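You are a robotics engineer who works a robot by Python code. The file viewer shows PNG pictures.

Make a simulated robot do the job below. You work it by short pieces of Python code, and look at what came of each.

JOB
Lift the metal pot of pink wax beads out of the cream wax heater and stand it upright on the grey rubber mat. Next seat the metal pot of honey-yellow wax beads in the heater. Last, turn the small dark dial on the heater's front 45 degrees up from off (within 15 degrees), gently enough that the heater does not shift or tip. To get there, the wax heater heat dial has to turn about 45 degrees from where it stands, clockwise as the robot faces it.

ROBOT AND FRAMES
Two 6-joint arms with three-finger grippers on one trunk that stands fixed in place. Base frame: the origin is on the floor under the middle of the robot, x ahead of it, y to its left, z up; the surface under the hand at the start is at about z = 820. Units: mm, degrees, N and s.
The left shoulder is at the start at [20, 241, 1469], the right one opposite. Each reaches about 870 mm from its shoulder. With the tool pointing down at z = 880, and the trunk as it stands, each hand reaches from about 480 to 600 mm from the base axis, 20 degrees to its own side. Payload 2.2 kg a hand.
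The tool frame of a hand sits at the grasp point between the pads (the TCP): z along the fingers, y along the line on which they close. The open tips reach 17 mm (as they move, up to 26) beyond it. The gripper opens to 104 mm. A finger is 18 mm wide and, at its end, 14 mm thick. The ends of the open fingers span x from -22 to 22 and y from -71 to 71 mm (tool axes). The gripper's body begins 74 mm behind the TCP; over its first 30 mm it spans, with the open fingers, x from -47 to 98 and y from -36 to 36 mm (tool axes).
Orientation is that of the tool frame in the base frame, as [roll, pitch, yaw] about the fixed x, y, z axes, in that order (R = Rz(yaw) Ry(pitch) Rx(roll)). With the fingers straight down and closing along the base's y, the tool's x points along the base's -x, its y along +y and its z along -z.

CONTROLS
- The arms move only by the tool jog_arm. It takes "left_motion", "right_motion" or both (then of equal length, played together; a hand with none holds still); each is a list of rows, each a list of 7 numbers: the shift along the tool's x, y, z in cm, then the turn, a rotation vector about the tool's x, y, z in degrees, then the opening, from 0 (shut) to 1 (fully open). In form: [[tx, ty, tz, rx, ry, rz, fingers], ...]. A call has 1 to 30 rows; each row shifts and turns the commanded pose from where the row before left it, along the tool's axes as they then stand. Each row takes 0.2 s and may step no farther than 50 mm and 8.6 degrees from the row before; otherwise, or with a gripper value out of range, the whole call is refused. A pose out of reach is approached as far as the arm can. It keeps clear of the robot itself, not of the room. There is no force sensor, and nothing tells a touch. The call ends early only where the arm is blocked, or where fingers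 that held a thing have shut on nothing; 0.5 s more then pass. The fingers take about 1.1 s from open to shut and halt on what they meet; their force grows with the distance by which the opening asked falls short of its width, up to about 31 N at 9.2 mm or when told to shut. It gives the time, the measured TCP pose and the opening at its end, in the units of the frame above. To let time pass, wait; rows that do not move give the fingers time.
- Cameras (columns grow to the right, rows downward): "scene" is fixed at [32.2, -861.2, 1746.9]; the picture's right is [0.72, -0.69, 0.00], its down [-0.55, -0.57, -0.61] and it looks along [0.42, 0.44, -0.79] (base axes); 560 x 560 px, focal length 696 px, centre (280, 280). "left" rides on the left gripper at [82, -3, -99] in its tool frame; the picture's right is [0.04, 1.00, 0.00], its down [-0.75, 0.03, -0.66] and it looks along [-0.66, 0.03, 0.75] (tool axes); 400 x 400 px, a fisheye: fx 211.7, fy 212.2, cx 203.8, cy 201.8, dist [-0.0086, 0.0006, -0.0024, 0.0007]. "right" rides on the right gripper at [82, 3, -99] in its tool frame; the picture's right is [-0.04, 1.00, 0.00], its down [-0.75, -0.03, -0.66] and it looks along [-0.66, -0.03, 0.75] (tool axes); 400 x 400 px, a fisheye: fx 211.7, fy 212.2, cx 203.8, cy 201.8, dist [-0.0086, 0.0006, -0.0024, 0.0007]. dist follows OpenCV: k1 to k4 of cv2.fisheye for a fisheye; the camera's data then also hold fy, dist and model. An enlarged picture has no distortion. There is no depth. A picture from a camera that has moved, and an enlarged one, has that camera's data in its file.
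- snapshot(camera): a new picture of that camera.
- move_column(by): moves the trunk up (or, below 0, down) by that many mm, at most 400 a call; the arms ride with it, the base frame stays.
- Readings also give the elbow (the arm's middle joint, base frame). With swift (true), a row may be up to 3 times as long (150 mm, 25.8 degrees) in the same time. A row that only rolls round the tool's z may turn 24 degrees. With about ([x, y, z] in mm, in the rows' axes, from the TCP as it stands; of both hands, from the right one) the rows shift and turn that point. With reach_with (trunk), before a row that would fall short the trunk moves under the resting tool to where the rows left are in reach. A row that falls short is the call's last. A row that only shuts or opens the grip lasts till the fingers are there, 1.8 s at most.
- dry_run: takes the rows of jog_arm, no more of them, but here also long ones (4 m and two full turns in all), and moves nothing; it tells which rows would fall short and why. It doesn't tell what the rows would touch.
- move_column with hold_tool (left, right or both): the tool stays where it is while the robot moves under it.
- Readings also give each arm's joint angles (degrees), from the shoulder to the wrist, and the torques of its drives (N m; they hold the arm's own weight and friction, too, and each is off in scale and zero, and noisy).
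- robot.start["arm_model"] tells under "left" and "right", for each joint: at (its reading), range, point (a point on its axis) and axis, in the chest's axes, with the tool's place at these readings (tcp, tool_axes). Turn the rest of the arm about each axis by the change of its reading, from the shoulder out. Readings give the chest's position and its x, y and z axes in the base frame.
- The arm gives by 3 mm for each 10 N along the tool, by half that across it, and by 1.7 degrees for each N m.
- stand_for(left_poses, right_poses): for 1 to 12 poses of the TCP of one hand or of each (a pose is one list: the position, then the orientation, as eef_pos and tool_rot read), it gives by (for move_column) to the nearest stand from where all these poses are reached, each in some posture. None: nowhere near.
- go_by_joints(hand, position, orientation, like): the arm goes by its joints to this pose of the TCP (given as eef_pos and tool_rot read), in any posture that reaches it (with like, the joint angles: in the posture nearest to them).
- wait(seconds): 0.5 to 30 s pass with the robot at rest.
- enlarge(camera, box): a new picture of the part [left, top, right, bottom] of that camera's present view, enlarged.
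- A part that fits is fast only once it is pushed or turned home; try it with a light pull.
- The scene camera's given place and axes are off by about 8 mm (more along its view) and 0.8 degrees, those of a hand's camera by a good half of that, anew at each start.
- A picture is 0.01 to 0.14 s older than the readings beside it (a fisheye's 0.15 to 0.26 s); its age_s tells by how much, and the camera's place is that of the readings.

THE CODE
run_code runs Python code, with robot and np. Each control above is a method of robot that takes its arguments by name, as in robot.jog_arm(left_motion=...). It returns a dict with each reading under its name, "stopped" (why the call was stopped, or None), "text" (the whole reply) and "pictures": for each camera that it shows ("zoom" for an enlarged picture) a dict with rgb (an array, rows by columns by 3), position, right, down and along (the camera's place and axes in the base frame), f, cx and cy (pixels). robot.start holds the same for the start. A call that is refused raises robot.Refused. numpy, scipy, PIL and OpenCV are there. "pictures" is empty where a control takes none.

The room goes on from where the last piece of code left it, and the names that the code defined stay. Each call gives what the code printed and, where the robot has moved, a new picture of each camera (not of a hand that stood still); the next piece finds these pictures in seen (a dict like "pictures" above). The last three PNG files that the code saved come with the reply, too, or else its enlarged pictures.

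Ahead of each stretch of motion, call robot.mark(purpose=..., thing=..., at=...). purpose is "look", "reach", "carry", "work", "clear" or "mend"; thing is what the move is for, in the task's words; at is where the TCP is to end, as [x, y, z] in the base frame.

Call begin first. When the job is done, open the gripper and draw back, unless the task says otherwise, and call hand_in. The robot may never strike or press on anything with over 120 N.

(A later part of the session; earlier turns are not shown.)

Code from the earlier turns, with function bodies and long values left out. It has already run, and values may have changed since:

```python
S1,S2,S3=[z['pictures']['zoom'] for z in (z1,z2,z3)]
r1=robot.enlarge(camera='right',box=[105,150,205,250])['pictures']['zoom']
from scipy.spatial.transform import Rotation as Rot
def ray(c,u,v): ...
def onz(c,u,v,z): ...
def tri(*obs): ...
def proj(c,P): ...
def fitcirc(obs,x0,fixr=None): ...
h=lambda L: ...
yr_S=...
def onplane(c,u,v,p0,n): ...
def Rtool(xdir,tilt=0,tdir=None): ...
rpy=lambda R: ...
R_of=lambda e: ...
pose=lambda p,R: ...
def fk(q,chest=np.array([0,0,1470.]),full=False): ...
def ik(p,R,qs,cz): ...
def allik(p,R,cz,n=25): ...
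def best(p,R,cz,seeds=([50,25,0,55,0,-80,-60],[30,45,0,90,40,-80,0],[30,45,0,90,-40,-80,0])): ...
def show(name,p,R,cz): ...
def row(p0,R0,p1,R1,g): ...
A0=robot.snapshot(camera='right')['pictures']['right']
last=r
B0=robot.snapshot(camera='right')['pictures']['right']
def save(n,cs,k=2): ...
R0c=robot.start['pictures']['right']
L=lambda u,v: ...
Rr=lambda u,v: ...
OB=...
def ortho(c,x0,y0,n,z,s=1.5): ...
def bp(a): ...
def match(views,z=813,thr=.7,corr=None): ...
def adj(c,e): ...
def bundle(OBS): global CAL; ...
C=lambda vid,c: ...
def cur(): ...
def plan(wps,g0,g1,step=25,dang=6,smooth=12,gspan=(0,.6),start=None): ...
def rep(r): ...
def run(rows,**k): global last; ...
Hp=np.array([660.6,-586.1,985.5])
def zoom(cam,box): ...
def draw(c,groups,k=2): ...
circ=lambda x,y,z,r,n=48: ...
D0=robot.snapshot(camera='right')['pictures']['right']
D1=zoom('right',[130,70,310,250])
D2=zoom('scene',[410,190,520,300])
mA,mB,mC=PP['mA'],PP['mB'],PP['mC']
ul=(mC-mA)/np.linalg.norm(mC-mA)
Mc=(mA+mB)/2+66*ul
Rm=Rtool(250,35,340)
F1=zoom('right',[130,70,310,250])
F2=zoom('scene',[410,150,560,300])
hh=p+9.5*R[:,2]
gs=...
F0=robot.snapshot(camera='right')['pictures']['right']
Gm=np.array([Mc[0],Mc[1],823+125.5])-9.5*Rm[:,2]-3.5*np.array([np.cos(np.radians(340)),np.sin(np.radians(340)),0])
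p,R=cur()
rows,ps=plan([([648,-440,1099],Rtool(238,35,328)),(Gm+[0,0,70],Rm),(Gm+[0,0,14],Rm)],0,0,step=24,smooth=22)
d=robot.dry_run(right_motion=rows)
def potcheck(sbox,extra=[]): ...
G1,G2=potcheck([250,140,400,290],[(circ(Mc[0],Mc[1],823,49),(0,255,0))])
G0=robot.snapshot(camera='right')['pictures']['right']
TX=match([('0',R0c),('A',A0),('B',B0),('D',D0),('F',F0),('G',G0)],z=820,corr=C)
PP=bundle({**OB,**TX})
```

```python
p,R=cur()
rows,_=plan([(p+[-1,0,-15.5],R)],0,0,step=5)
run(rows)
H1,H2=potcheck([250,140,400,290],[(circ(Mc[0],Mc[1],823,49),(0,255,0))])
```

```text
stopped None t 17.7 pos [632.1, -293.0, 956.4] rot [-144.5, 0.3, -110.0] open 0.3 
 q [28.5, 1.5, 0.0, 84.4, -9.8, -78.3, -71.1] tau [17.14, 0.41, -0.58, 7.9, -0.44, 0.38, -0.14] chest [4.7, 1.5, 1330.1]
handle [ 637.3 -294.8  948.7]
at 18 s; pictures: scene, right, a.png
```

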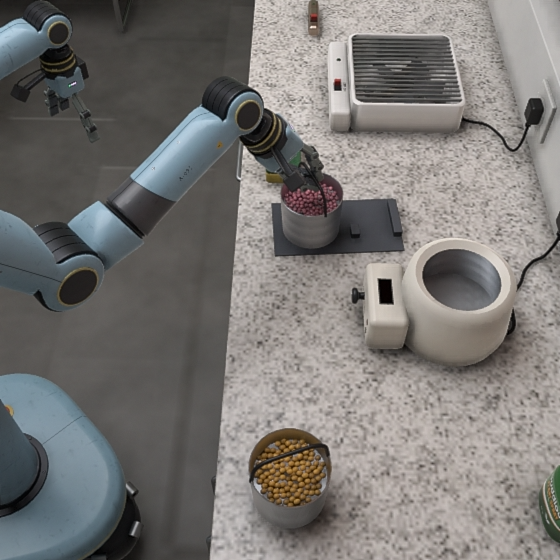

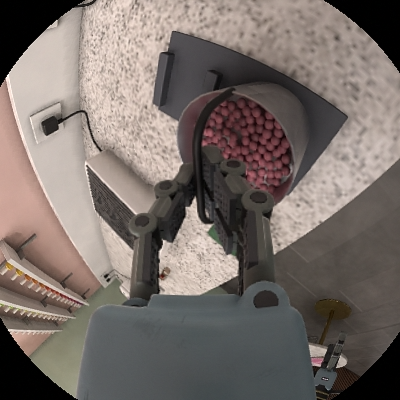

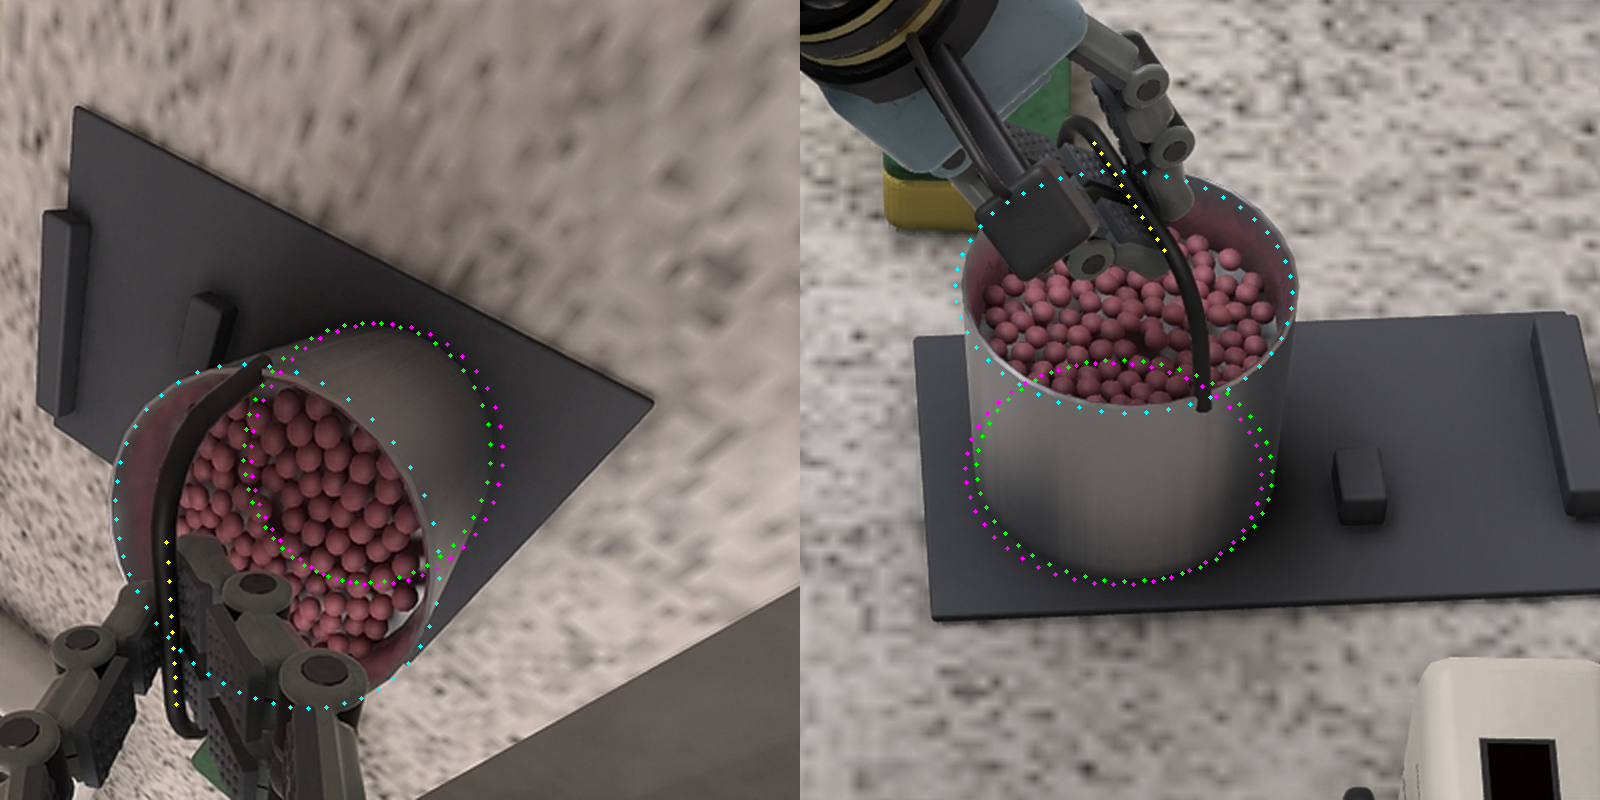

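```python
def chain(poses,q=None,pr=True):
    ch=np.array(last['chest position']);A=np.array(last['chest axes']);q=np.array(last['right_joint angles']) if q is None else q
    for p,R in poses:
        q,e=ik(A@(np.array(p)-ch),A@R,q,0)
        pts=fk(q,np.zeros(3),True)[2]
        if pr: print(np.array(p),q,'elbow',A.T@pts[3]+ch,'ERR %.0f'%e if e>1 else '')
    return q
Hy=np.array([283.2,-612.1,945.])
for tilt in (30,33):
    Ry=Rtool(155.6,tilt,245.6);Gy=Hy-9*Ry[:,2];Rh=Rtool(235,tilt,325);Gh=Hp-9*Rh[:,2]
    print(tilt)
    chain([cur(),([480,-440,1020],Rtool(200,tilt,290)),(Gy-70*Ry[:,2],Ry),(Gy-50*Ry[:,2],Ry),(Gy,Ry),(Gy+[0,0,40],Ry),([470,-600,1090],Rtool(200,tilt,290)),(Gh+[0,0,105],Rh),(Gh,Rh)])
```

```text
30
[ 632.1 -293.   956.4] [ 28.5   1.7   0.   84.   -9.7 -78.  -71.1] elbow [ 210.5 -249.7 1040.4] 
[ 480 -440 1020] [  22.4   20.4    0.   105.2   -8.7 -114.1  -30. ] elbow [ 170.4 -359.  1041.9] 
[ 299.5 -576.1 1013.4] [  -8.    71.1    0.   111.8   47.2 -109.4   41.4] elbow [  37.2 -564.2 1215.6] 
[ 295.4 -585.2  996.1] [ -10.5   71.1    0.   110.    46.3 -106.    41.1] elbow [  32.2 -564.2 1215.3] 
[ 285.1 -608.   952.8] [-14.2  68.4   0.  104.7  42.  -99.5  38.2] elbow [  20.7 -558.6 1200.3] 
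[ 285.1 -608.   992.8] [-22.8  86.1   0.  108.3  57.5 -90.6  47.9] elbow [  42.8 -581.9 1296.8] 
[ 470 -600 1090] [  25.5   49.6    0.    95.6   21.4 -107.1  -27.1] elbow [ 144.8 -500.8 1140.6] 
[ 656.9 -583.5 1098.3] [ 56.7  30.6   0.   53.5  10.1 -83.2 -75.2] elbow [ 285.6 -414.2 1189.3] 
[ 656.9 -583.5  993.3] [ 51.1  28.7   0.   44.7  10.2 -69.1 -74.3] elbow [ 275.1 -404.2 1160.9] 
33
[ 632.1 -293.   956.4] [ 28.5   1.7   0.   84.   -9.7 -78.  -71.1] elbow [ 210.5 -249.7 1040.4] 
[ 480 -440 1020] [  21.4   18.8    0.   106.   -13.2 -112.5  -31.2] elbow [ 166.9 -350.1 1036.6] 
[ 301.  -572.9 1011.3] [  -5.2   65.3    0.   112.1   39.4 -115.    37.9] elbow [  39.4 -551.2 1184.2] ERR 2
[ 296.5 -582.8  994.5] [  -7.    64.7    0.   110.    37.8 -112.4   37. ] elbow [  34.4 -549.7 1180.5] 
[ 285.2 -607.6  952.5] [ -11.6   64.     0.   104.6   35.5 -104.2   35.6] elbow [  21.4 -547.9 1176.6] 
[ 285.2 -607.6  992.5] [ -15.    75.2    0.   108.4   46.8 -102.1   42.1] elbow [  29.6 -571.3 1237.5] 
[ 470 -600 1090] [  24.2   49.1    0.    97.3   18.4 -106.2  -26.7] elbow [ 141.1 -499.  1136. ] 
[ 656.6 -583.3 1098. ] [ 53.7  31.    0.   57.7  10.3 -81.7 -73.8] elbow [ 276.9 -416.4 1176.6] 
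[ 656.6 -583.3  993. ] [ 47.9  28.9   0.   49.1  10.  -67.7 -72.6] elbow [ 264.8 -405.5 1147.7]
at 18 s; pictures: none, as the robot has not moved
```

```python
def Rgrip(hdir,tilt,off):
    a=np.radians(hdir);t=np.array([np.cos(a),np.sin(a),0]);b=np.radians(hdir+90-off);s=np.radians(tilt)
    z=np.array([np.sin(s)*np.cos(b),np.sin(s)*np.sin(b),-np.cos(s)]);y=np.cross(z,t);y/=np.linalg.norm(y)
    return np.stack([np.cross(y,z),y,z],1)
for tilt,off in ((25,12),(25,22),(28,10),(28,18)):
    Ry=Rgrip(155.6,tilt,off);Gy=Hy-9*Ry[:,2];Rh=Rgrip(225+off,tilt,off);Gh=Hp-9*Rh[:,2]
    print(tilt,off)
    chain([([500,-450,1010],Rgrip(205,tilt,off)),(Gy-50*Ry[:,2],Ry),(Gy,Ry),(Gy+[5,0,30],Ry),([490,-600,1085],Rgrip(205,tilt,off)),(Gh+[0,0,105],Rh),(Gh,Rh)])
```

```text
25 12
[ 500 -450 1010] [  27.7   21.     0.    95.5   -4.9 -114.5  -34.6] elbow [ 196.2 -362.7 1058.2] 
[ 298.  -592.   998.5] [  -8.1   72.8    0.   104.5   55.  -104.7   37.9] elbow [  38.5 -567.4 1225.3] 
[ 285.5 -609.   953.2] [-12.   69.6   0.  100.2  50.5 -99.   35.2] elbow [  27.4 -561.2 1206.9] 
[ 290.5 -609.   983.2] [-12.5  75.6   0.  102.   56.6 -98.6  37.5] elbow [  34.  -571.9 1239.9] 
[ 490 -600 1085] [  34.    43.5    0.    85.7   16.  -110.5  -38.4] elbow [ 186.  -475.6 1138.3] 
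[ 657.9 -583.4 1098.7] [ 63.9  28.1   0.   42.8   3.1 -85.1 -78.4] elbow [ 308.1 -400.9 1220.2] 
[ 657.9 -583.4  993.7] [ 59.9  26.5   0.   31.5   3.3 -70.1 -76.8] elbow [ 303.3 -392.5 1198. ] 
25 22
[ 500 -450 1010] [  29.4   19.5    0.    92.2   -8.5 -115.   -36.1] elbow [ 205.6 -354.1 1060.5] ERR 8
[ 301.3 -594.9  998.5] [  -1.6   67.     0.    99.9   52.  -111.7   32.3] elbow [  48.8 -555.5 1195. ] 
[ 286.  -609.5  953.2] [  -6.9   65.7    0.    96.4   49.6 -104.6   30.8] elbow [  35.4 -552.3 1186.2] 
[ 291.  -609.5  983.2] [  -6.3   70.     0.    98.2   54.3 -105.9   32.5] elbow [  39.9 -561.9 1209.6] 
[ 490 -600 1085] [  37.2   40.6    0.    82.2   10.3 -113.6  -41.5] elbow [ 203.1 -463.  1138.3] 
[ 657.9 -583.4 1098.7] [ 63.9  28.1   0.   42.8   3.1 -85.1 -87.6] elbow [ 308.1 -400.9 1220.2] 
[ 657.9 -583.4  993.7] [ 59.9  26.5   0.   31.5   3.3 -70.1 -86. ] elbow [ 303.2 -392.5 1198. ] 
28 10
[ 500 -450 1010] [  26.5   20.     0.    97.1   -8.5 -112.8  -35.1] elbow [ 191.  -356.8 1052.4] 
[ 298.8 -589.2  997.1] [  -5.    67.5    0.   105.2   47.3 -110.6   36. ] elbow [  41.  -556.5 1196.2] 
[ 285.6 -608.6  952.9] [  -9.8   66.     0.   100.7   44.3 -103.3   34.1] elbow [  28.3 -553.  1187.3] 
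[ 290.6 -608.6  982.9] [  -9.5   70.9    0.   102.6   49.7 -104.2   36.1] elbow [  34.  -563.9 1214.4] 
[ 490 -600 1085] [  32.1   43.6    0.    88.2   14.4 -109.   -37.3] elbow [ 179.4 -476.  1133.4] 
[ 657.6 -583.1 1098.4] [ 60.5  28.3   0.   48.2   3.1 -84.7 -75.1] elbow [ 300.4 -401.9 1203.6] 
[ 657.6 -583.1  993.4] [ 55.6  26.6   0.   38.4   3.2 -70.4 -73. ] elbow [ 292.4 -393.  1177.7] 
28 18
[ 500 -450 1010] [  28.6   18.5    0.    94.   -11.8 -115.   -36.5] elbow [ 202.7 -348.4 1056.3] 
[ 301.9 -591.6  997.1] [  -0.6   63.9    0.   101.3   45.7 -115.    31.9] elbow [  50.9 -547.6 1178.3] ERR 1
[ 286.  -609.   952.9] [  -5.7   62.9    0.    97.4   43.5 -107.8   30.5] elbow [  36.7 -545.1 1171.5] 
[ 291.  -609.   982.9] [  -4.7   66.8    0.    99.3   48.  -109.6   32.1] elbow [  41.4 -555.  1192.7] 
[ 490 -600 1085] [  34.9   40.9    0.    85.3    9.2 -111.9  -40. ] elbow [ 194.6 -464.3 1132.3] 
[ 657.6 -583.1 1098.4] [ 60.5  28.3   0.   48.2   3.1 -84.7 -82.2] elbow [ 300.4 -401.9 1203.6] 
[ 657.6 -583.1  993.4] [ 55.6  26.6   0.   38.4   3.2 -70.4 -80.2] elbow [ 292.4 -393.  1177.7]
at 18 s; pictures: none, as the robot has not moved
```

```python
TILT,OFF=29,6
Ry=Rgrip(155.6,TILT,OFF);Gy=Hy-9*Ry[:,2]
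p,R=cur();back=p-62*R[:,2]
rows,ps=plan([(back,R),([465,-440,1003],Rtool(205,36,297)),(Gy-48*Ry[:,2],Ry)],.35,.35,step=32,dang=7,smooth=14)
op=[[0,0,0,0,0,0,.35]]
d=robot.dry_run(right_motion=op+rows);print(d['text'],len(rows));chain(ps)
if 'short' not in d['text']:
    robot.mark(purpose='clear',thing='metal pot of pink wax beads',at=[float(v) for v in p])
    run(op)
    if last['right_opening']>28:
        robot.mark(purpose='reach',thing='handle of the metal pot of honey-yellow wax beads',at=[float(v) for v in Gy])
        run(rows)
        I0=robot.snapshot(camera='right')['pictures']['right']
        I1=zoom('right',[160,45,310,195]);I2=zoom('scene',[220,390,360,530])
        ty=np.array([np.cos(np.radians(155.6)),np.sin(np.radians(155.6)),0])
        gy=[([Hy+ty*k for k in range(-25,26,5)],(255,255,0)),(circ(Hy[0],Hy[1],905.7,52.6),(0,255,255))]
        save('a',[draw(C('H',I1),gy),draw(C('S',I2),gy,800/560)],1)
```

```text
right hand would fall short: row 13, 14, 15, 16 (row 13: joint 5 at its end (1 is at the shoulder); short by 6.0 mm and 2.0 degrees; another posture of the arm reaches the last pose; with reach_with the robot looks for a place from which the rows are in reach) 18
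[ 626.1 -290.9  965.3] [ 28.    1.5   0.   86.6  -9.9 -79.9 -71.4] elbow [ 207.8 -248.2 1038.7] 
[ 613.7 -286.6  983.6] [ 27.1   0.9   0.   91.5 -10.4 -84.  -72.1] elbow [ 203.2 -244.8 1035.8] 
[ 595.9 -287.3 1003.3] [ 25.9   0.6   0.   97.3 -11.5 -88.7 -71.7] elbow [ 197.1 -242.9 1032.1] 
[ 576.1 -307.3 1006.2] [ 23.9   2.2   0.  101.  -13.1 -91.5 -66.9] elbow [ 186.4 -252.7 1026.4] 
[ 556.  -331.3 1005.6] [ 21.9   4.6   0.  103.9 -14.3 -94.  -61.1] elbow [ 175.4 -266.8 1021.7] 
[ 535.8 -355.4 1005.1] [ 20.1   7.3   0.  106.2 -15.  -96.7 -55.2] elbow [ 164.9 -283.1 1018.7] 
[ 515.7 -379.4 1004.5] [ 18.4  10.5   0.  108.2 -15.  -99.4 -49. ] elbow [ 154.8 -301.8 1017.4] 
[ 495.6 -403.5 1003.9] [  16.8   14.     0.   109.6  -14.4 -102.3  -42.5] elbow [ 144.8 -322.8 1018.3] 
[ 475.4 -427.4 1003.3] [  15.3   18.1    0.   110.7  -12.9 -105.3  -35.7] elbow [ 134.8 -345.9 1021.6] 
[ 454.2 -449.3 1002.5] [  13.8   22.4    0.   111.5  -10.3 -108.6  -28.5] elbow [ 125.  -370.1 1027.6] 
[ 432.1 -469.1 1001.4] [  12.3   27.1    0.   112.1   -6.1 -112.2  -20.7] elbow [ 114.8 -395.6 1036.7] 
[ 409.8 -488.7 1000.3] [  10.5   32.4    0.   112.3   -0.5 -115.   -12.2] elbow [ 102.8 -423.3 1049.5] 
[ 387.6 -508.4  999.2] [   7.1   39.7    0.   112.7    8.4 -115.    -1.4] elbow [  83.2 -458.7 1070.9] ERR 7
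[ 365.4 -528.   998.2] [   3.9   47.2    0.   112.4   18.3 -115.     9.5] elbow [  67.2 -491.5 1099.1] ERR 8
[ 343.2 -547.6  997.1] [   1.3   53.6    0.   111.2   26.9 -115.    19.1] elbow [  56.2 -515.9 1126.9] ERR 5
[ 321.  -567.3  996. ] [  -1.    58.8    0.   109.    34.2 -114.9   27.1] elbow [  49.  -533.1 1151.6] 
[ 305.  -581.4  995.2] [  -4.7   64.9    0.   107.7   42.  -111.5   34.1] elbow [  40.4 -550.3 1182.3] 
[ 297.2 -588.3  994.9] [  -6.9   68.2    0.   106.9   46.  -109.2   37.5] elbow [  37.  -558.1 1199.5]
at 18 s; pictures: scene
```

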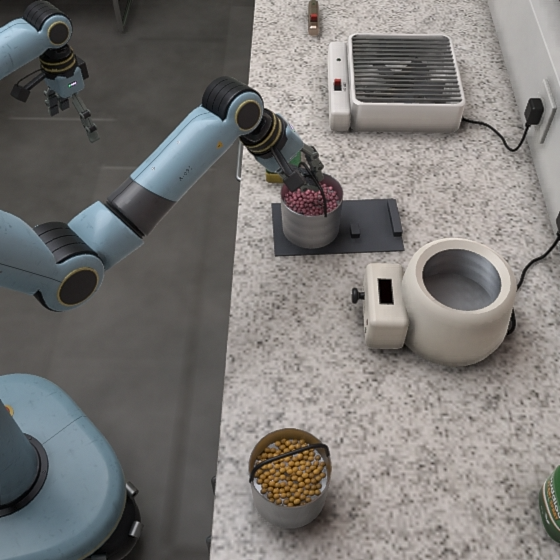

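```python
rows,ps=plan([(back,R),([400,-525,996],Rtool(194,36,290)),(Gy-48*Ry[:,2],Ry)],.35,.35,step=32,dang=7,smooth=14)
d=robot.dry_run(right_motion=op+rows);print(d['text'],len(rows));chain(ps[8:])
if 'short' not in d['text']:
    robot.mark(purpose='clear',thing='metal pot of pink wax beads',at=[float(v) for v in p])
    run(op)
    if last['right_opening']>28:
        robot.mark(purpose='reach',thing='handle of the metal pot of honey-yellow wax beads',at=[float(v) for v in Gy])
        run(rows)
        I0=robot.snapshot(camera='right')['pictures']['right']
        I1=zoom('right',[160,45,310,195]);I2=zoom('scene',[220,390,360,530])
        ty=np.array([np.cos(np.radians(155.6)),np.sin(np.radians(155.6)),0])
        gy=[([Hy+ty*k for k in range(-25,26,5)],(255,255,0)),(circ(Hy[0],Hy[1],905.7,52.6),(0,255,255))]
        save('a',[draw(C('H',I1),gy),draw(C('S',I2),gy,800/560)],1)
```

```text
every row is in reach 20
[ 478.1 -428.9 1000.3] [  12.5   22.     0.   112.8   -5.5 -100.7  -38.1] elbow [ 118.  -368.2 1024.6] 
[ 458.3 -453.2  999.2] [  10.1   27.2    0.   113.9   -2.5 -102.2  -30.8] elbow [ 103.3 -396.3 1033.7] 
[ 438.6 -477.5  998.1] [   7.6   32.8    0.   114.6    1.4 -103.3  -23. ] elbow [  88.2 -425.4 1047.2] 
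[ 418.9 -501.7  997. ] [   4.8   38.9    0.   114.9    5.9 -103.8  -14.7] elbow [  72.9 -454.8 1065.6] 
[ 399.7 -523.2  996.1] [   2.2   44.5    0.   114.8   10.7 -104.4   -6.3] elbow [  60.3 -480.3 1086.3] 
[ 382.5 -535.8  995.8] [   1.2   47.9    0.   114.2   14.6 -106.8    0.7] elbow [  56.  -494.3 1100.4] 
[ 365.6 -546.1  995.6] [   0.5   51.     0.   113.3   19.1 -109.3    7.7] elbow [  53.2 -506.4 1114.2] 
[ 348.8 -556.5  995.4] [  -0.6   54.5    0.   112.1   24.5 -111.    14.9] elbow [  49.7 -519.1 1130.4] 
[ 332.  -566.8  995.2] [  -2.    58.5    0.   110.7   30.7 -111.6   22.3] elbow [  45.6 -532.  1149.3] 
[ 315.2 -577.2  995.1] [  -4.    62.8    0.   109.    37.7 -111.2   29.7] elbow [  41.3 -544.8 1171.4] 
[ 303.1 -584.6  994.9] [  -5.9   66.3    0.   107.6   43.2 -110.    35. ] elbow [  38.3 -553.8 1189.7] 
[ 297.2 -588.3  994.9] [  -6.9   68.2    0.   106.9   46.  -109.2   37.5] elbow [  37.  -558.1 1199.5] 
stopped None t 19.3 pos [630.4, -293.1, 953.2] rot [-144.9, -0.2, -110.0] open 36.4 
 q [28.5, 1.5, 0.0, 84.0, -10.3, -78.3, -71.3] tau [18.34, 0.99, -0.44, 8.92, -0.31, 0.86, -0.13] chest [4.6, 1.3, 1330.0]
stopped None t 23.9 pos [295.8, -587.4, 994.9] rot [-150.8, -3.4, 154.4] open 36.4 
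 q [-6.8, 67.9, 0.0, 107.2, 46.0, -110.3, 37.2] tau [7.39, 15.02, -0.6, 3.29, -0.43, -0.44, -0.07] chest [4.6, 1.2, 1330.0]
at 24 s; pictures: scene, right, a.png
```

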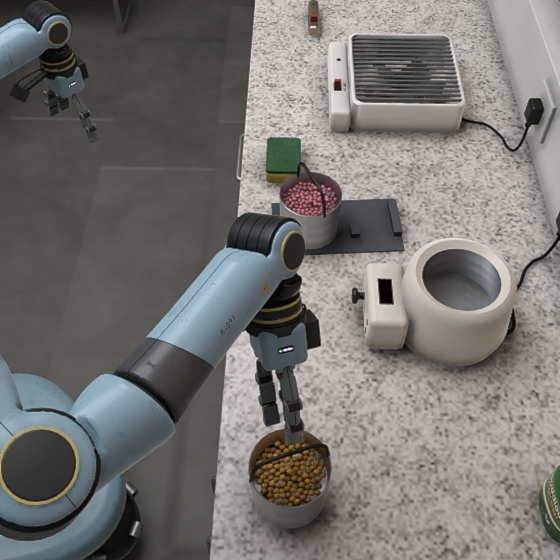

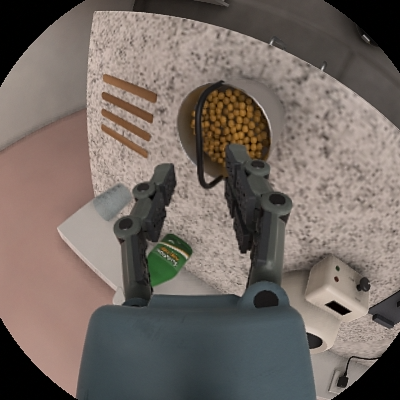

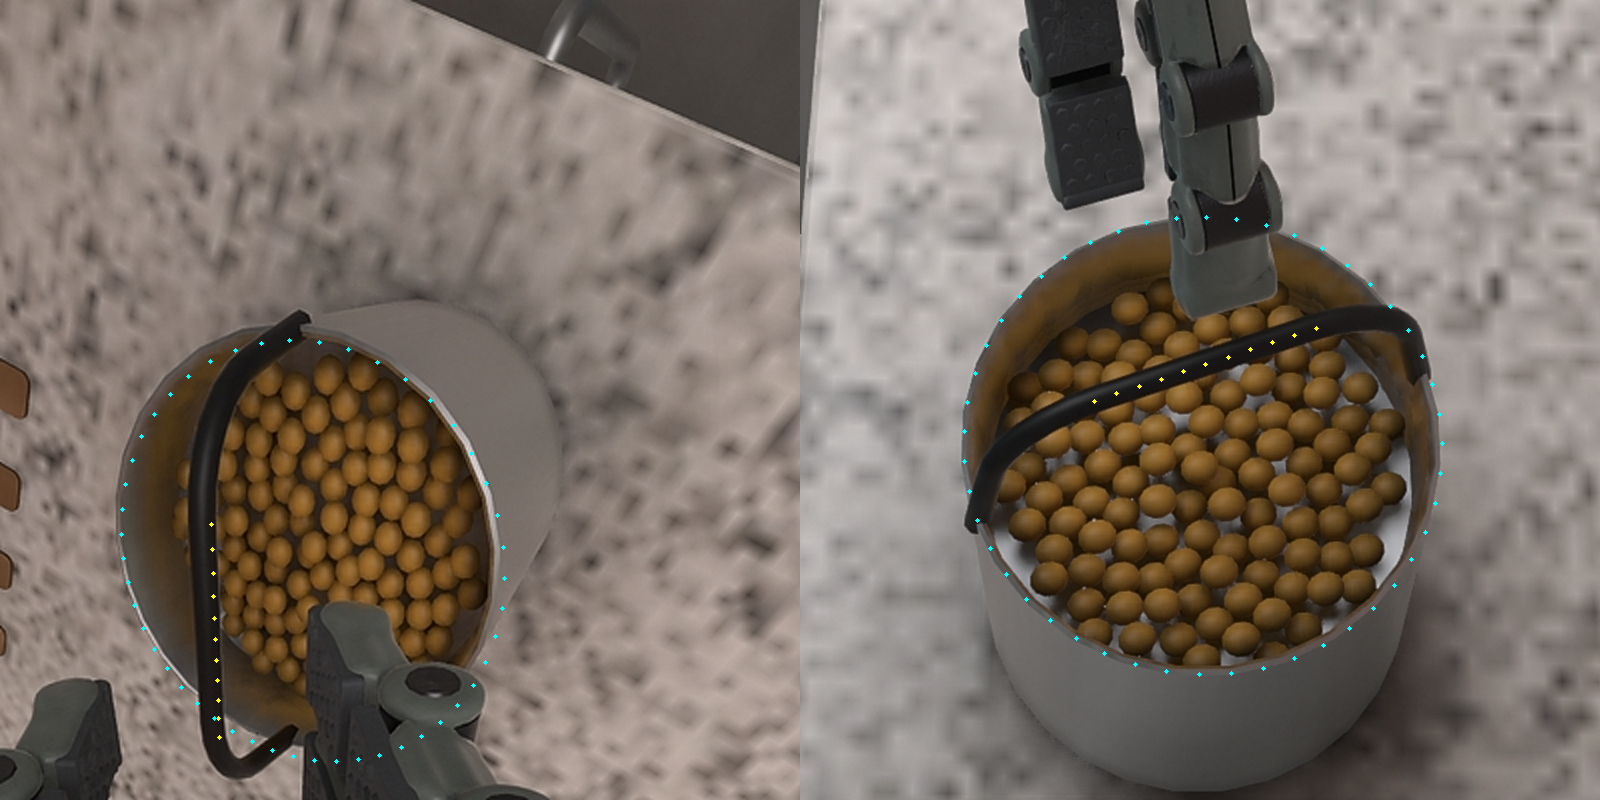

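```python
cI1=C('H',I1);cS2=C('S',S2)
yr_I=h([(117,520),(128,440),(165,375),(220,336),(340,331),(400,368),(460,425),(493,500),(499,580),(478,660),(200,712),(150,650),(125,585)])
print(fitcirc([(cS2,yr_S),(cI1,yr_I)],[283,-613,905,52]),fitcirc([(cI1,yr_I)],[283,-613,905],52.6))
a,ea=tri((cS2,97,314),(cI1,304/2,322/2));b,eb=tri((cS2,460,194),(cI1,294/2,731/2));print(a,ea,b,eb,(a+b)/2,np.degrees(np.arctan2(*(a-b)[1::-1])))
for u,v in [(204,520),(207,600),(211,700)]: print(onz(cI1,u/2,v/2,945.5))
I3=zoom('right',[305,245,385,325])
save('a',[I3])
```

```text
(array([ 281.7, -612.2,  907.6,   52.6]), np.float64(2.0922717666307307)) (array([ 280.4, -611.3,  908.6]), np.float64(1.4623500099762978))
[ 233.4 -590.7  900.3] [1.3, 1.3] [ 328.6 -634.1  898.2] [1.5, 1.5] [ 281.  -612.4  899.2] 155.47678159068755
[ 259.1 -602.7  945.5]
[ 274.3 -609.7  945.5]
[ 296.3 -619.8  945.5]
at 24 s; pictures: a.png
```

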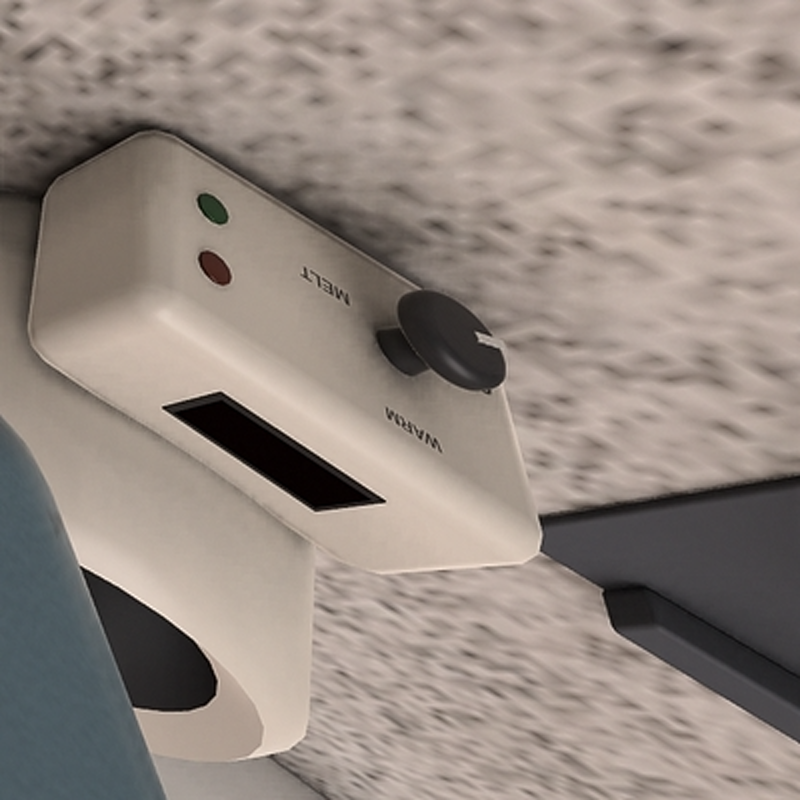

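```python
Hy=np.array([281,-612.4,946.5]);Gy=Hy-9.5*Ry[:,2]+1*Ry[:,1]
rows,_=plan([(Gy,Ry)],.35,.25,step=14,gspan=(.6,1))
run(rows);p,R=cur();o=R.T@(Hy-p);print(o)
if np.linalg.norm(o-[0,-1,9.5])<5:
    c=(o-[0,-1,9.5])/10*.7
    run([[float(c[0]),float(c[1]),float(c[2]),0,0,0,.16],[0,0,0,0,0,0,0]])
J1,J2=potcheck([220,390,360,530])
```

```text
stopped None t 25.7 pos [286.1, -608.0, 955.1] rot [-151.1, -2.1, 154.4] open 24.8 
 q [-12.1, 67.7, 0.0, 103.3, 43.9, -101.7, 36.8] tau [7.15, 15.89, -0.54, 3.17, -0.53, -0.54, -0.14] chest [4.5, 1.1, 1330.0]
[ 2.4 -1.2 10.6]
stopped None t 26.6 pos [282.8, -608.6, 952.5] rot [-151.1, -2.2, 154.2] open 0.9 
 q [-12.8, 68.0, 0.0, 103.5, 44.2, -101.2, 37.2] tau [7.64, 16.22, -0.84, 3.21, -0.46, -0.4, -0.12] chest [4.4, 1.1, 1330.0]
handle [ 280.5 -612.6  944.2]
at 27 s; pictures: scene, right, a.png
```

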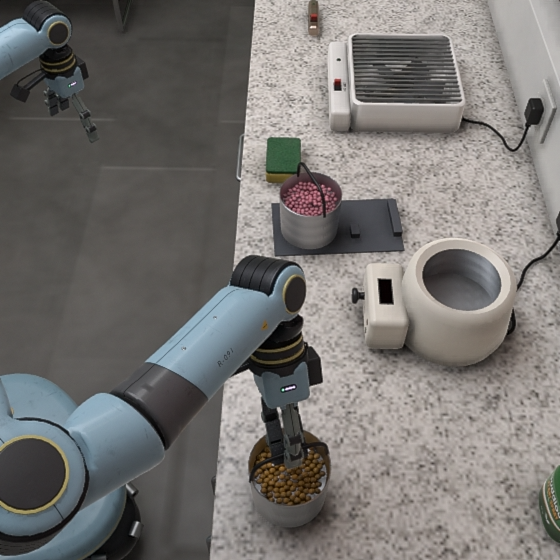

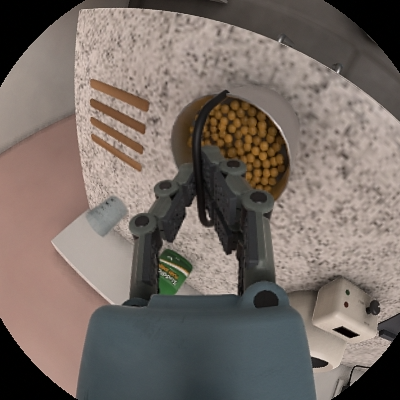

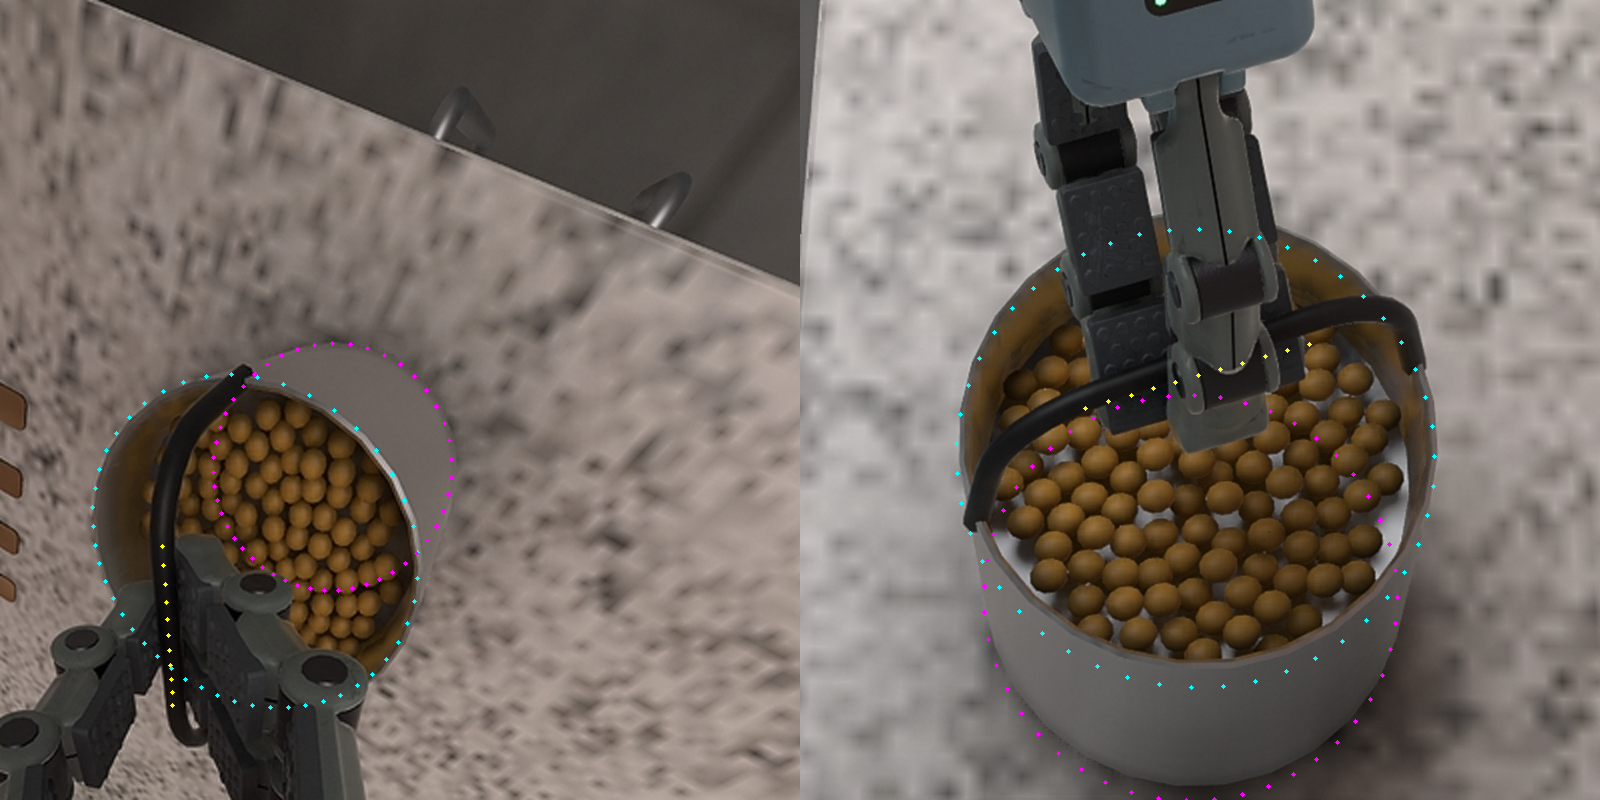

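```python
p,R=cur()
Rh=Rot.from_euler('z',72,degrees=True).as_matrix()@R
Wc=np.array([660.0,-585.5]);Gh=np.array([*Wc,985.5])-8.5*Rh[:,2]
robot.mark(purpose='carry',thing='metal pot of honey-yellow wax beads, into the wax heater',at=[float(v) for v in Gh])
rows,ps=plan([(p+[3,0,36],R),([485,-603,1094],Rot.from_euler('z',50,degrees=True).as_matrix()@R),(Gh+[-1,1,102],Rh)],0,0,step=22,dang=5,smooth=14)
d=robot.dry_run(right_motion=rows);print(d['text'],len(rows));chain(ps[::2])
if 'short' not in d['text']:
    run(rows)
    K1,K2=potcheck([400,160,560,320],[(circ(*Wc,932.5,58),(0,255,0))])
```

```text
every row is in reach 22
[ 283.5 -608.6  960. ] [ -12.9   69.3    0.   103.5   45.5 -101.1   37.5] elbow [  24.7 -561.  1205. ] 
[ 295.2 -608.3  991.2] [ -11.5   73.7    0.   105.3   49.5 -101.8   36.9] elbow [  32.9 -569.2 1229.1] 
[ 331.4 -607.3 1012.7] [  -1.4   66.4    0.   104.3   40.8 -107.7   22. ] elbow [  48.8 -554.4 1191.4] 
[ 369.5 -606.2 1032.8] [   7.4   60.2    0.   102.3   32.9 -110.4    6.7] elbow [  73.5 -537.6 1163.8] 
[ 407.6 -605.2 1053. ] [  15.2   55.1    0.    99.6   26.6 -110.8   -7.9] elbow [ 102.  -521.3 1147.2] 
[ 445.7 -604.1 1073.2] [  22.5   50.7    0.    96.1   22.  -109.7  -21.8] elbow [ 132.4 -505.6 1139.3] 
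[ 484.3 -602.5 1091.1] [  29.7   46.5    0.    91.3   18.2 -107.5  -34.7] elbow [ 164.4 -488.8 1137.6] 
[ 526.4 -597.8 1094.2] [  36.7   40.6    0.    83.9   12.5 -104.1  -44.8] elbow [ 201.1 -463.3 1136.6] 
[ 569.2 -592.4 1094.5] [ 43.5  35.5   0.   74.9   7.8 -99.2 -53.1] elbow [ 235.5 -439.3 1145.1] 
[ 612.  -587.  1094.7] [ 50.7  31.3   0.   64.1   4.3 -93.  -60.4] elbow [ 267.5 -418.3 1163.9] 
[ 648.7 -582.4 1094.9] [ 57.7  28.2   0.   52.5   1.8 -86.4 -66.2] elbow [ 293.7 -402.3 1190.2] 
stopped None t 31.5 pos [656.3, -582.4, 1095.7] rot [-151.0, -2.3, -133.9] open 0.3 
 q [59.2, 27.7, 0.0, 50.2, 1.4, -85.2, -67.2] tau [25.12, 7.33, -0.83, 10.11, -0.53, 0.97, -0.14] chest [4.7, -0.8, 1329.9]
handle [ 659.4 -585.8 1087.4]
at 32 s; pictures: scene, right, a.png
```

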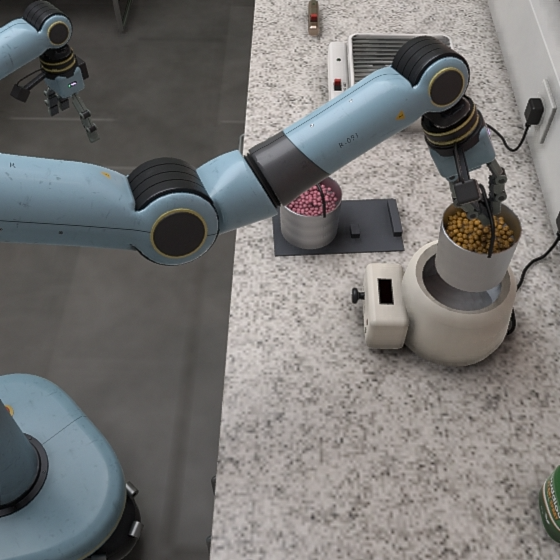

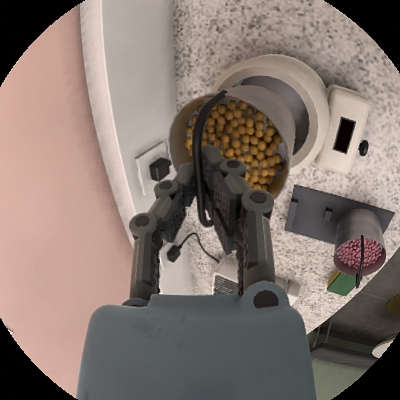

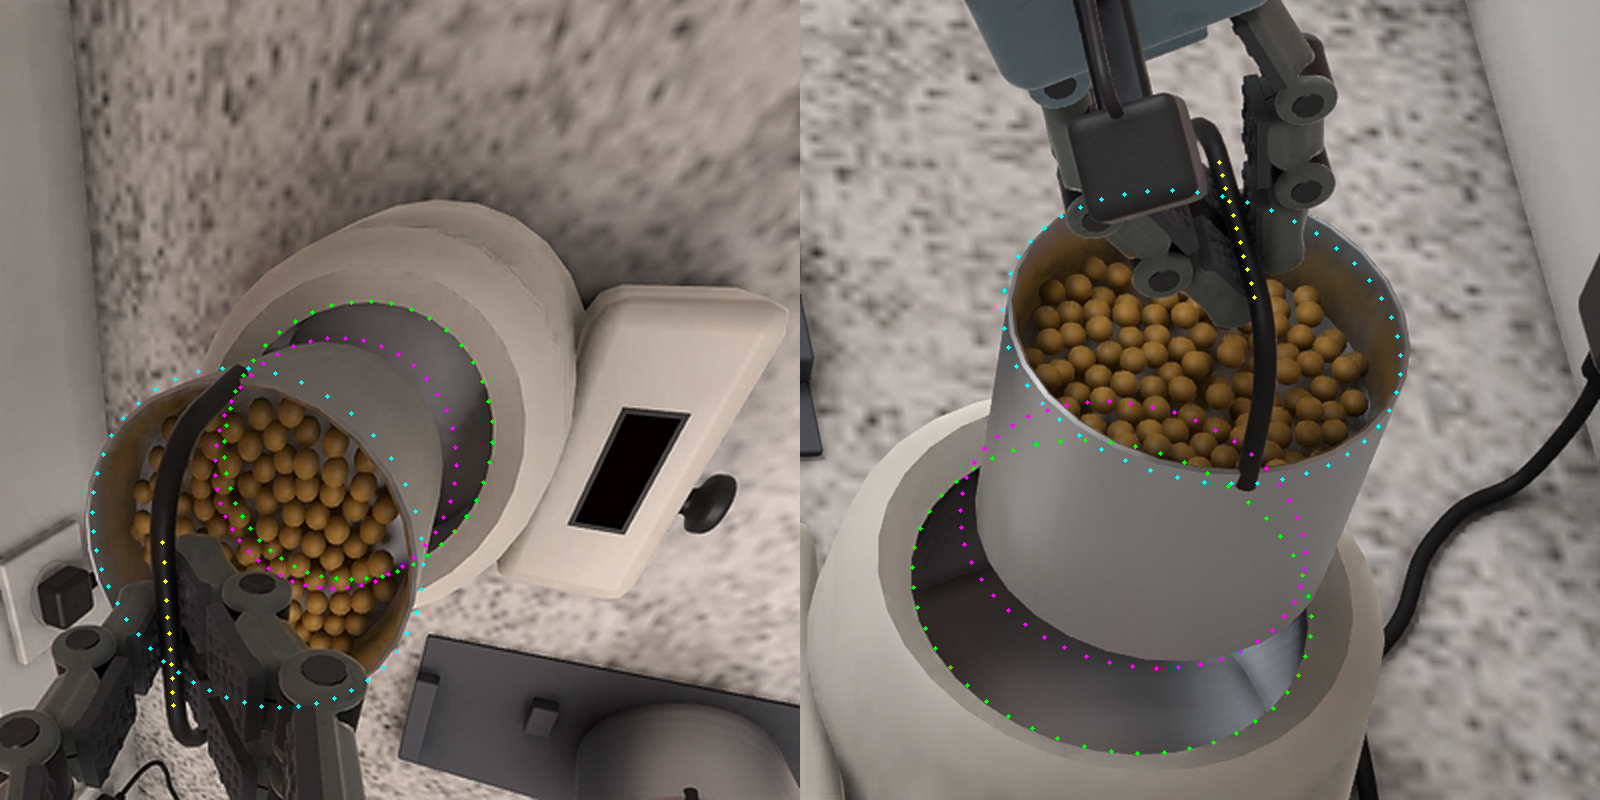

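```python
K0=robot.snapshot(camera='right')['pictures']['right']
p,R=cur()
rows,_=plan([(p+[-2.2,2,-20],R),([p[0]-1.5,p[1]+1.3,998],R)],0,0,step=15,smooth=5)
rows2,_=plan([([p[0]-1.5,p[1]+1.3,991],R)],0,0,step=4,start=(np.array([p[0]-1.5,p[1]+1.3,998]),R))
run(rows+rows2)
L1,L2=potcheck([390,190,550,350],[(circ(*Wc,932.5,58),(0,255,0))])
L3=zoom('scene',[340,220,530,380])
save('b',[S1,L3],1.4)
```

```text
stopped None t 34.5 pos [654.7, -581.1, 992.2] rot [-150.9, -2.2, -134.0] open 0.3 
 q [53.3, 26.1, 0.0, 42.5, 1.5, -72.0, -64.3] tau [23.68, 6.46, -0.98, 8.8, -0.41, 0.63, -0.2] chest [4.5, -0.6, 1329.9]
handle [ 657.8 -584.5  983.9]
at 35 s; pictures: scene, right, a.png, b.png
```

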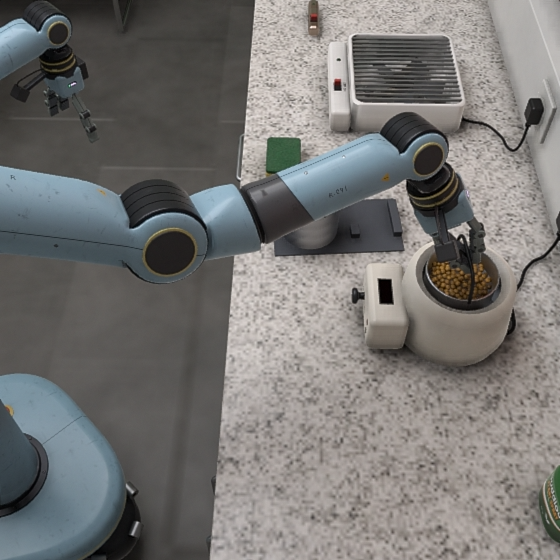

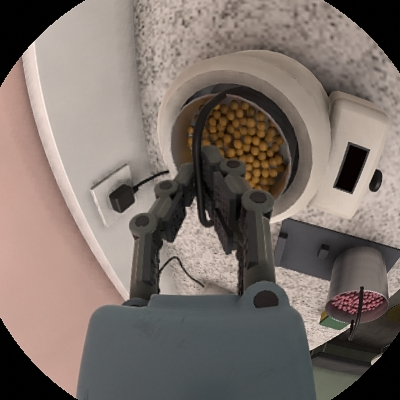

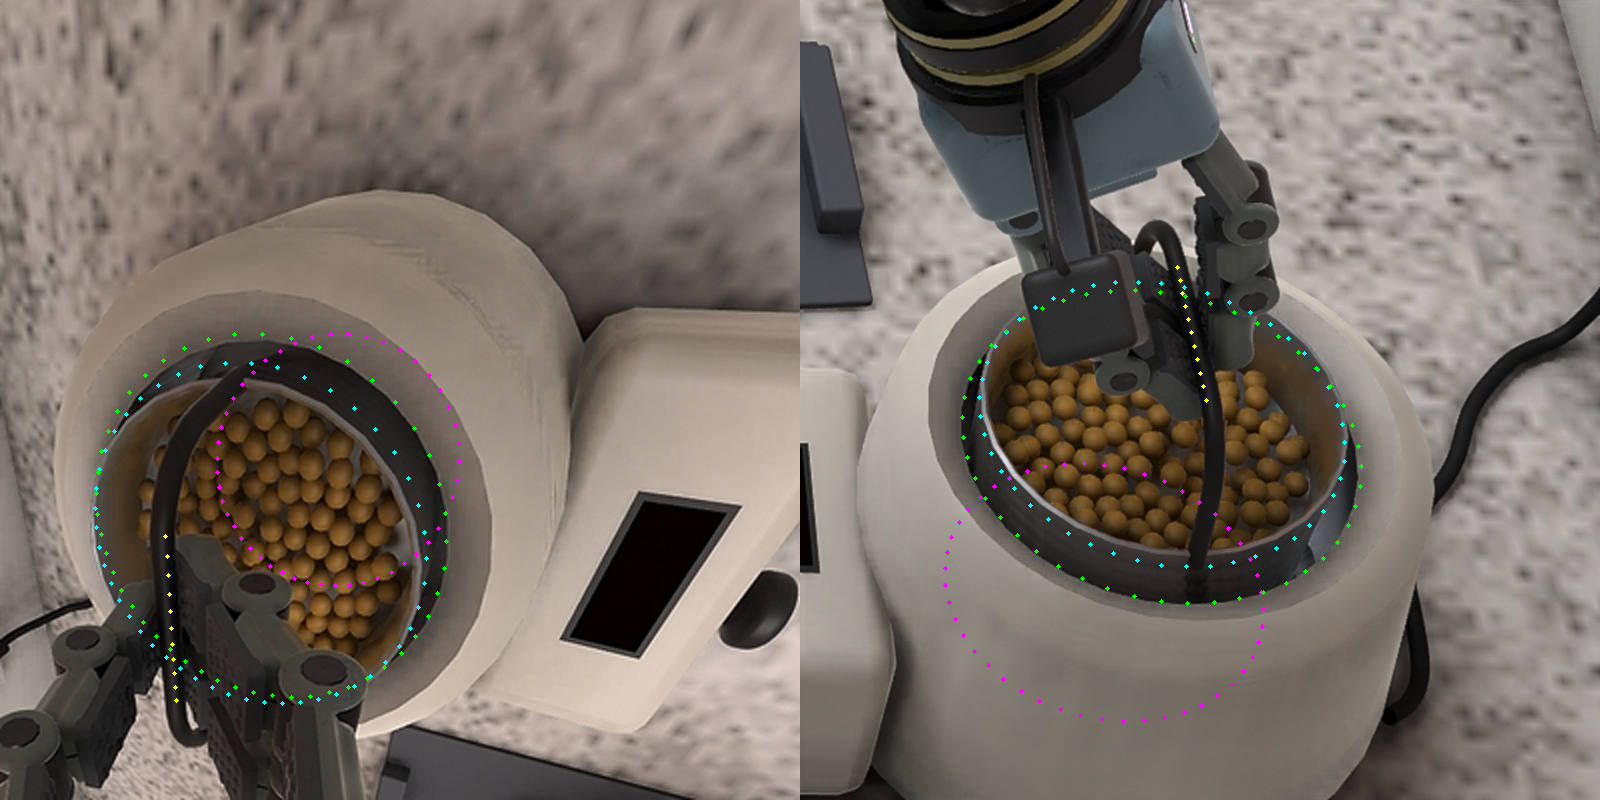

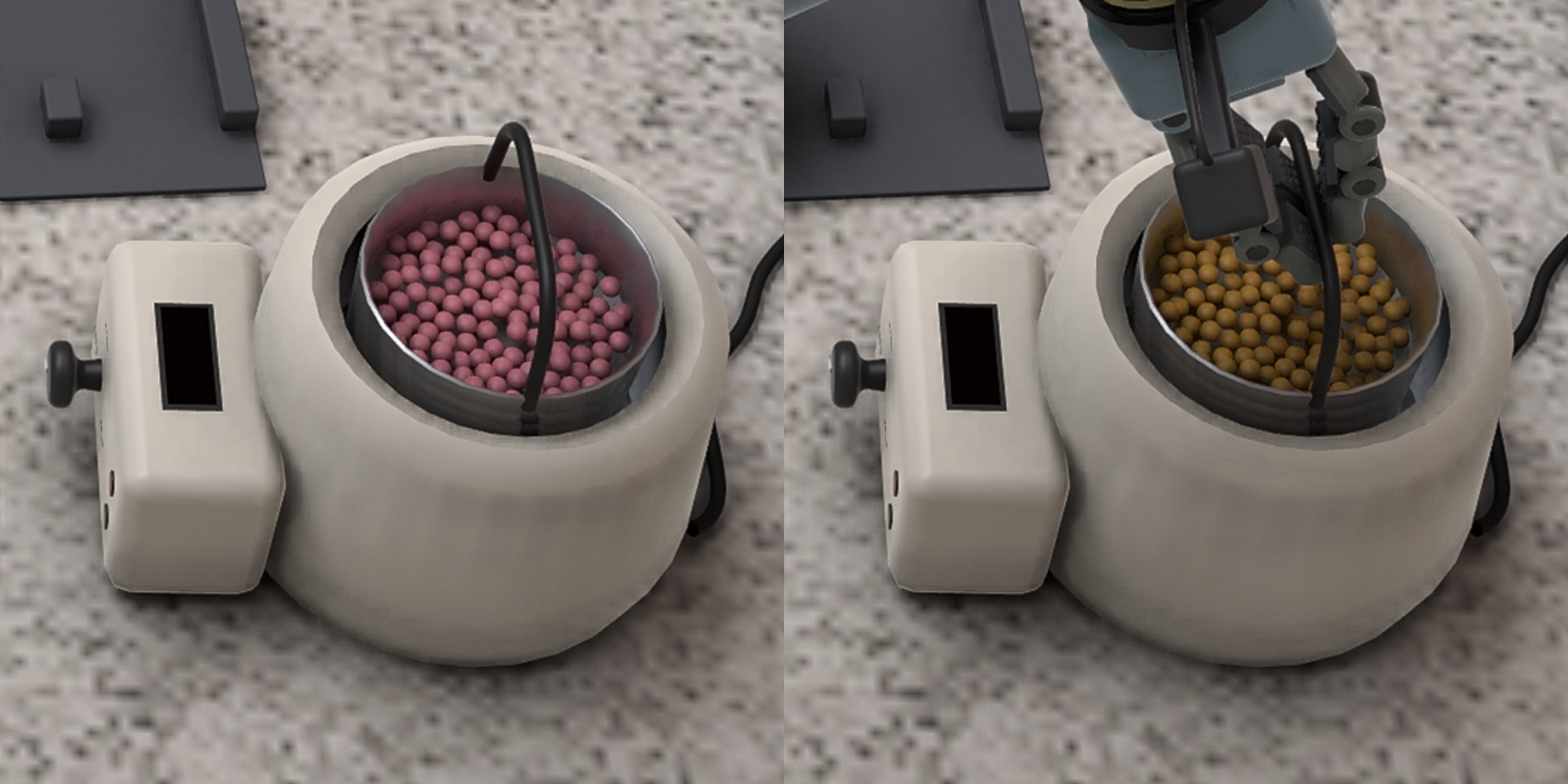

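```python
OB['d1']+=[('I',I3,386/2,502/2),('K',K1,627/2,534/2)]
OB['d2']+=[('I',I3,316/2,511/2),('K',K1,568/2,524/2)]
OB['d3']+=[('I',I3,221/2,392/2),('K',K1,691/2,414/2)]
OB['d4']+=[('I',I3,162/2,408/2),('K',K1,623/2,407/2)]
OB['dial']+=[('I',I3,452/2,340/2),('K',K1,710/2,504/2)]
OB['l1']+=[('I',I3,215/2,267/2)];OB['l2']+=[('I',I3,212/2,208/2)]
OB['yh1']+=[('I',I1,304/2,322/2)];OB['yh2']+=[('I',I1,294/2,731/2)]
OB['ptr']=[('0',r1,646/2,217/2),('I',I3,490/2,341/2)]
PP=bundle({**OB,**TX})
for n in OB: print(n,PP[n])
e=(PP['d1']-PP['d3']+PP['d2']-PP['d4']);ang=np.degrees(np.arctan2(e[1],e[0]));print('edge dir',ang)
ax=np.array([np.cos(np.radians(ang-90)),np.sin(np.radians(ang-90)),0]);Dl=PP['dial']
print('panel dist',(PP['l1']-Dl)@ax,(PP['l2']-Dl)@ax,'ptr',(PP['ptr']-Dl)@ax)
pD=np.array([655.9,-579.7,992.7]);RD=R_of([-144.9,0.1,-134.4]);k=560/800
for a,b in [((215,472),(1355,495)),((398,402),(1185,612))]:
    q,er=tri((C('H',D1),a[0]/2,a[1]/2),(C('S',D2),(b[0]-800)*k,b[1]*k));print('tip',RD.T@(q-pD),er)
print('tip by plane',RD.T@(onplane(C('H',D1),215/2,472/2,pD+9*RD[:,0],RD[:,0])-pD),RD.T@(onplane(C('H',D1),398/2,402/2,pD+22*RD[:,0],RD[:,0])-pD))
TH=21
Rd0=Rtool(ang-90,90-TH,ang-90)
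Rd=lambda a:Rot.from_rotvec(ax*np.radians(a)).as_matrix()@Rd0
print(Rd0*10)
for a in (-22.5,0,22.5):
    R=Rd(a);p=Dl-19*R[:,2]
    print(a,'lowest body',min((p+R@np.array([-47,y,-74]))[2] for y in (-36,36)),'cam',p+R@np.array([98,0,-99]))
chain([(Dl-80*Rd(-22.5)[:,2],Rd(-22.5))]+[(Dl-19*Rd(a)[:,2],Rd(a)) for a in (-22.5,0,22.5,35)]+[(Dl-100*Rd(22.5)[:,2],Rd(22.5))],q=np.array([16,16,0,97,-25,-60,-120.]))
```

```text
scene [-7.74 -3.14  5.09  0.01  0.06 -0.14] hand [ 3.25  1.95 -3.89  0.02 -0.    0.07] +- [1.07 1.22 1.57 0.09 0.1  0.1 ] z 822.0 +- 2.4 rms 0.32
d1 [ 590.7 -483.7  897.6]
d2 [ 606.5 -499.   897.1]
d3 [ 556.6 -518.1  897.1]
d4 [ 572.2 -533.6  897.1]
dial [ 563.5 -465.7  860.7]
mA [ 548.5 -299.1  825. ]
mB [ 628.5 -205.1  824.8]
mC [ 718.2 -444.   824.7]
ph1 [ 694.3 -548.   940.6]
ph2 [ 621.5 -621.9  940.5]
yh1 [ 232.7 -589.5  899. ]
yh2 [ 328.2 -633.   898.6]
l1 [ 534.4 -517.3  871.4]
l2 [ 534.3 -517.4  849.3]
ptr [ 564.5 -457.5  858.3]
edge dir 45.22218027631346
panel dist 15.692204539764905 15.736503106802722 ptr -5.0659916895948145
tip [  6.6 -18.4  22.3] [0.4, 0.4]
tip [23.2 16.6 16.5] [0.1, 0.1]
tip by plane [  9.  -17.7  19.1] [22.  16.7 18.9]
[[ 2.5 -7.   6.6]
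 [-2.5 -7.1 -6.6]
 [ 9.3 -0.  -3.6]]
-22.5 lowest body 837.1315830239892 cam [ 546.3 -376.5  984.3]
0 lowest body 850.1051110337478 cam [ 510.2 -412.8  994.4]
22.5 lowest body 837.1315830239892 cam [ 474.2 -449.1  984.3]
[ 518.2 -405.3  887.1] [   5.4    0.5    0.    85.   -66.1  -55.3 -127.4] elbow [  81.6 -244.5  990.1] 
[ 552.8 -451.3  866.9] [  12.3    6.1    0.    72.3  -64.2  -51.5 -121.6] elbow [ 121.2 -277.8 1001.3] 
[ 550.9 -453.2  867.5] [   8.2    9.5    0.    78.1  -55.   -44.7 -105.6] elbow [  97.2 -297.9  997.9] 
[ 549.1 -455.   866.9] [  4.6  12.8   0.   80.4 -51.7 -36.  -83.8] elbow [  76.2 -317.7  997.9] 
[ 548.2 -455.9  866.2] [  3.1  14.3   0.   80.  -54.5 -30.7 -67.7] elbow [  67.2 -326.4  998.7] 
[ 487.6 -409.6  893.8] [ -6.7   8.7   0.   98.5 -50.8 -42.1 -90.3] elbow [   9.3 -293.2  989.5]
at 35 s; pictures: none, as the robot has not moved
```

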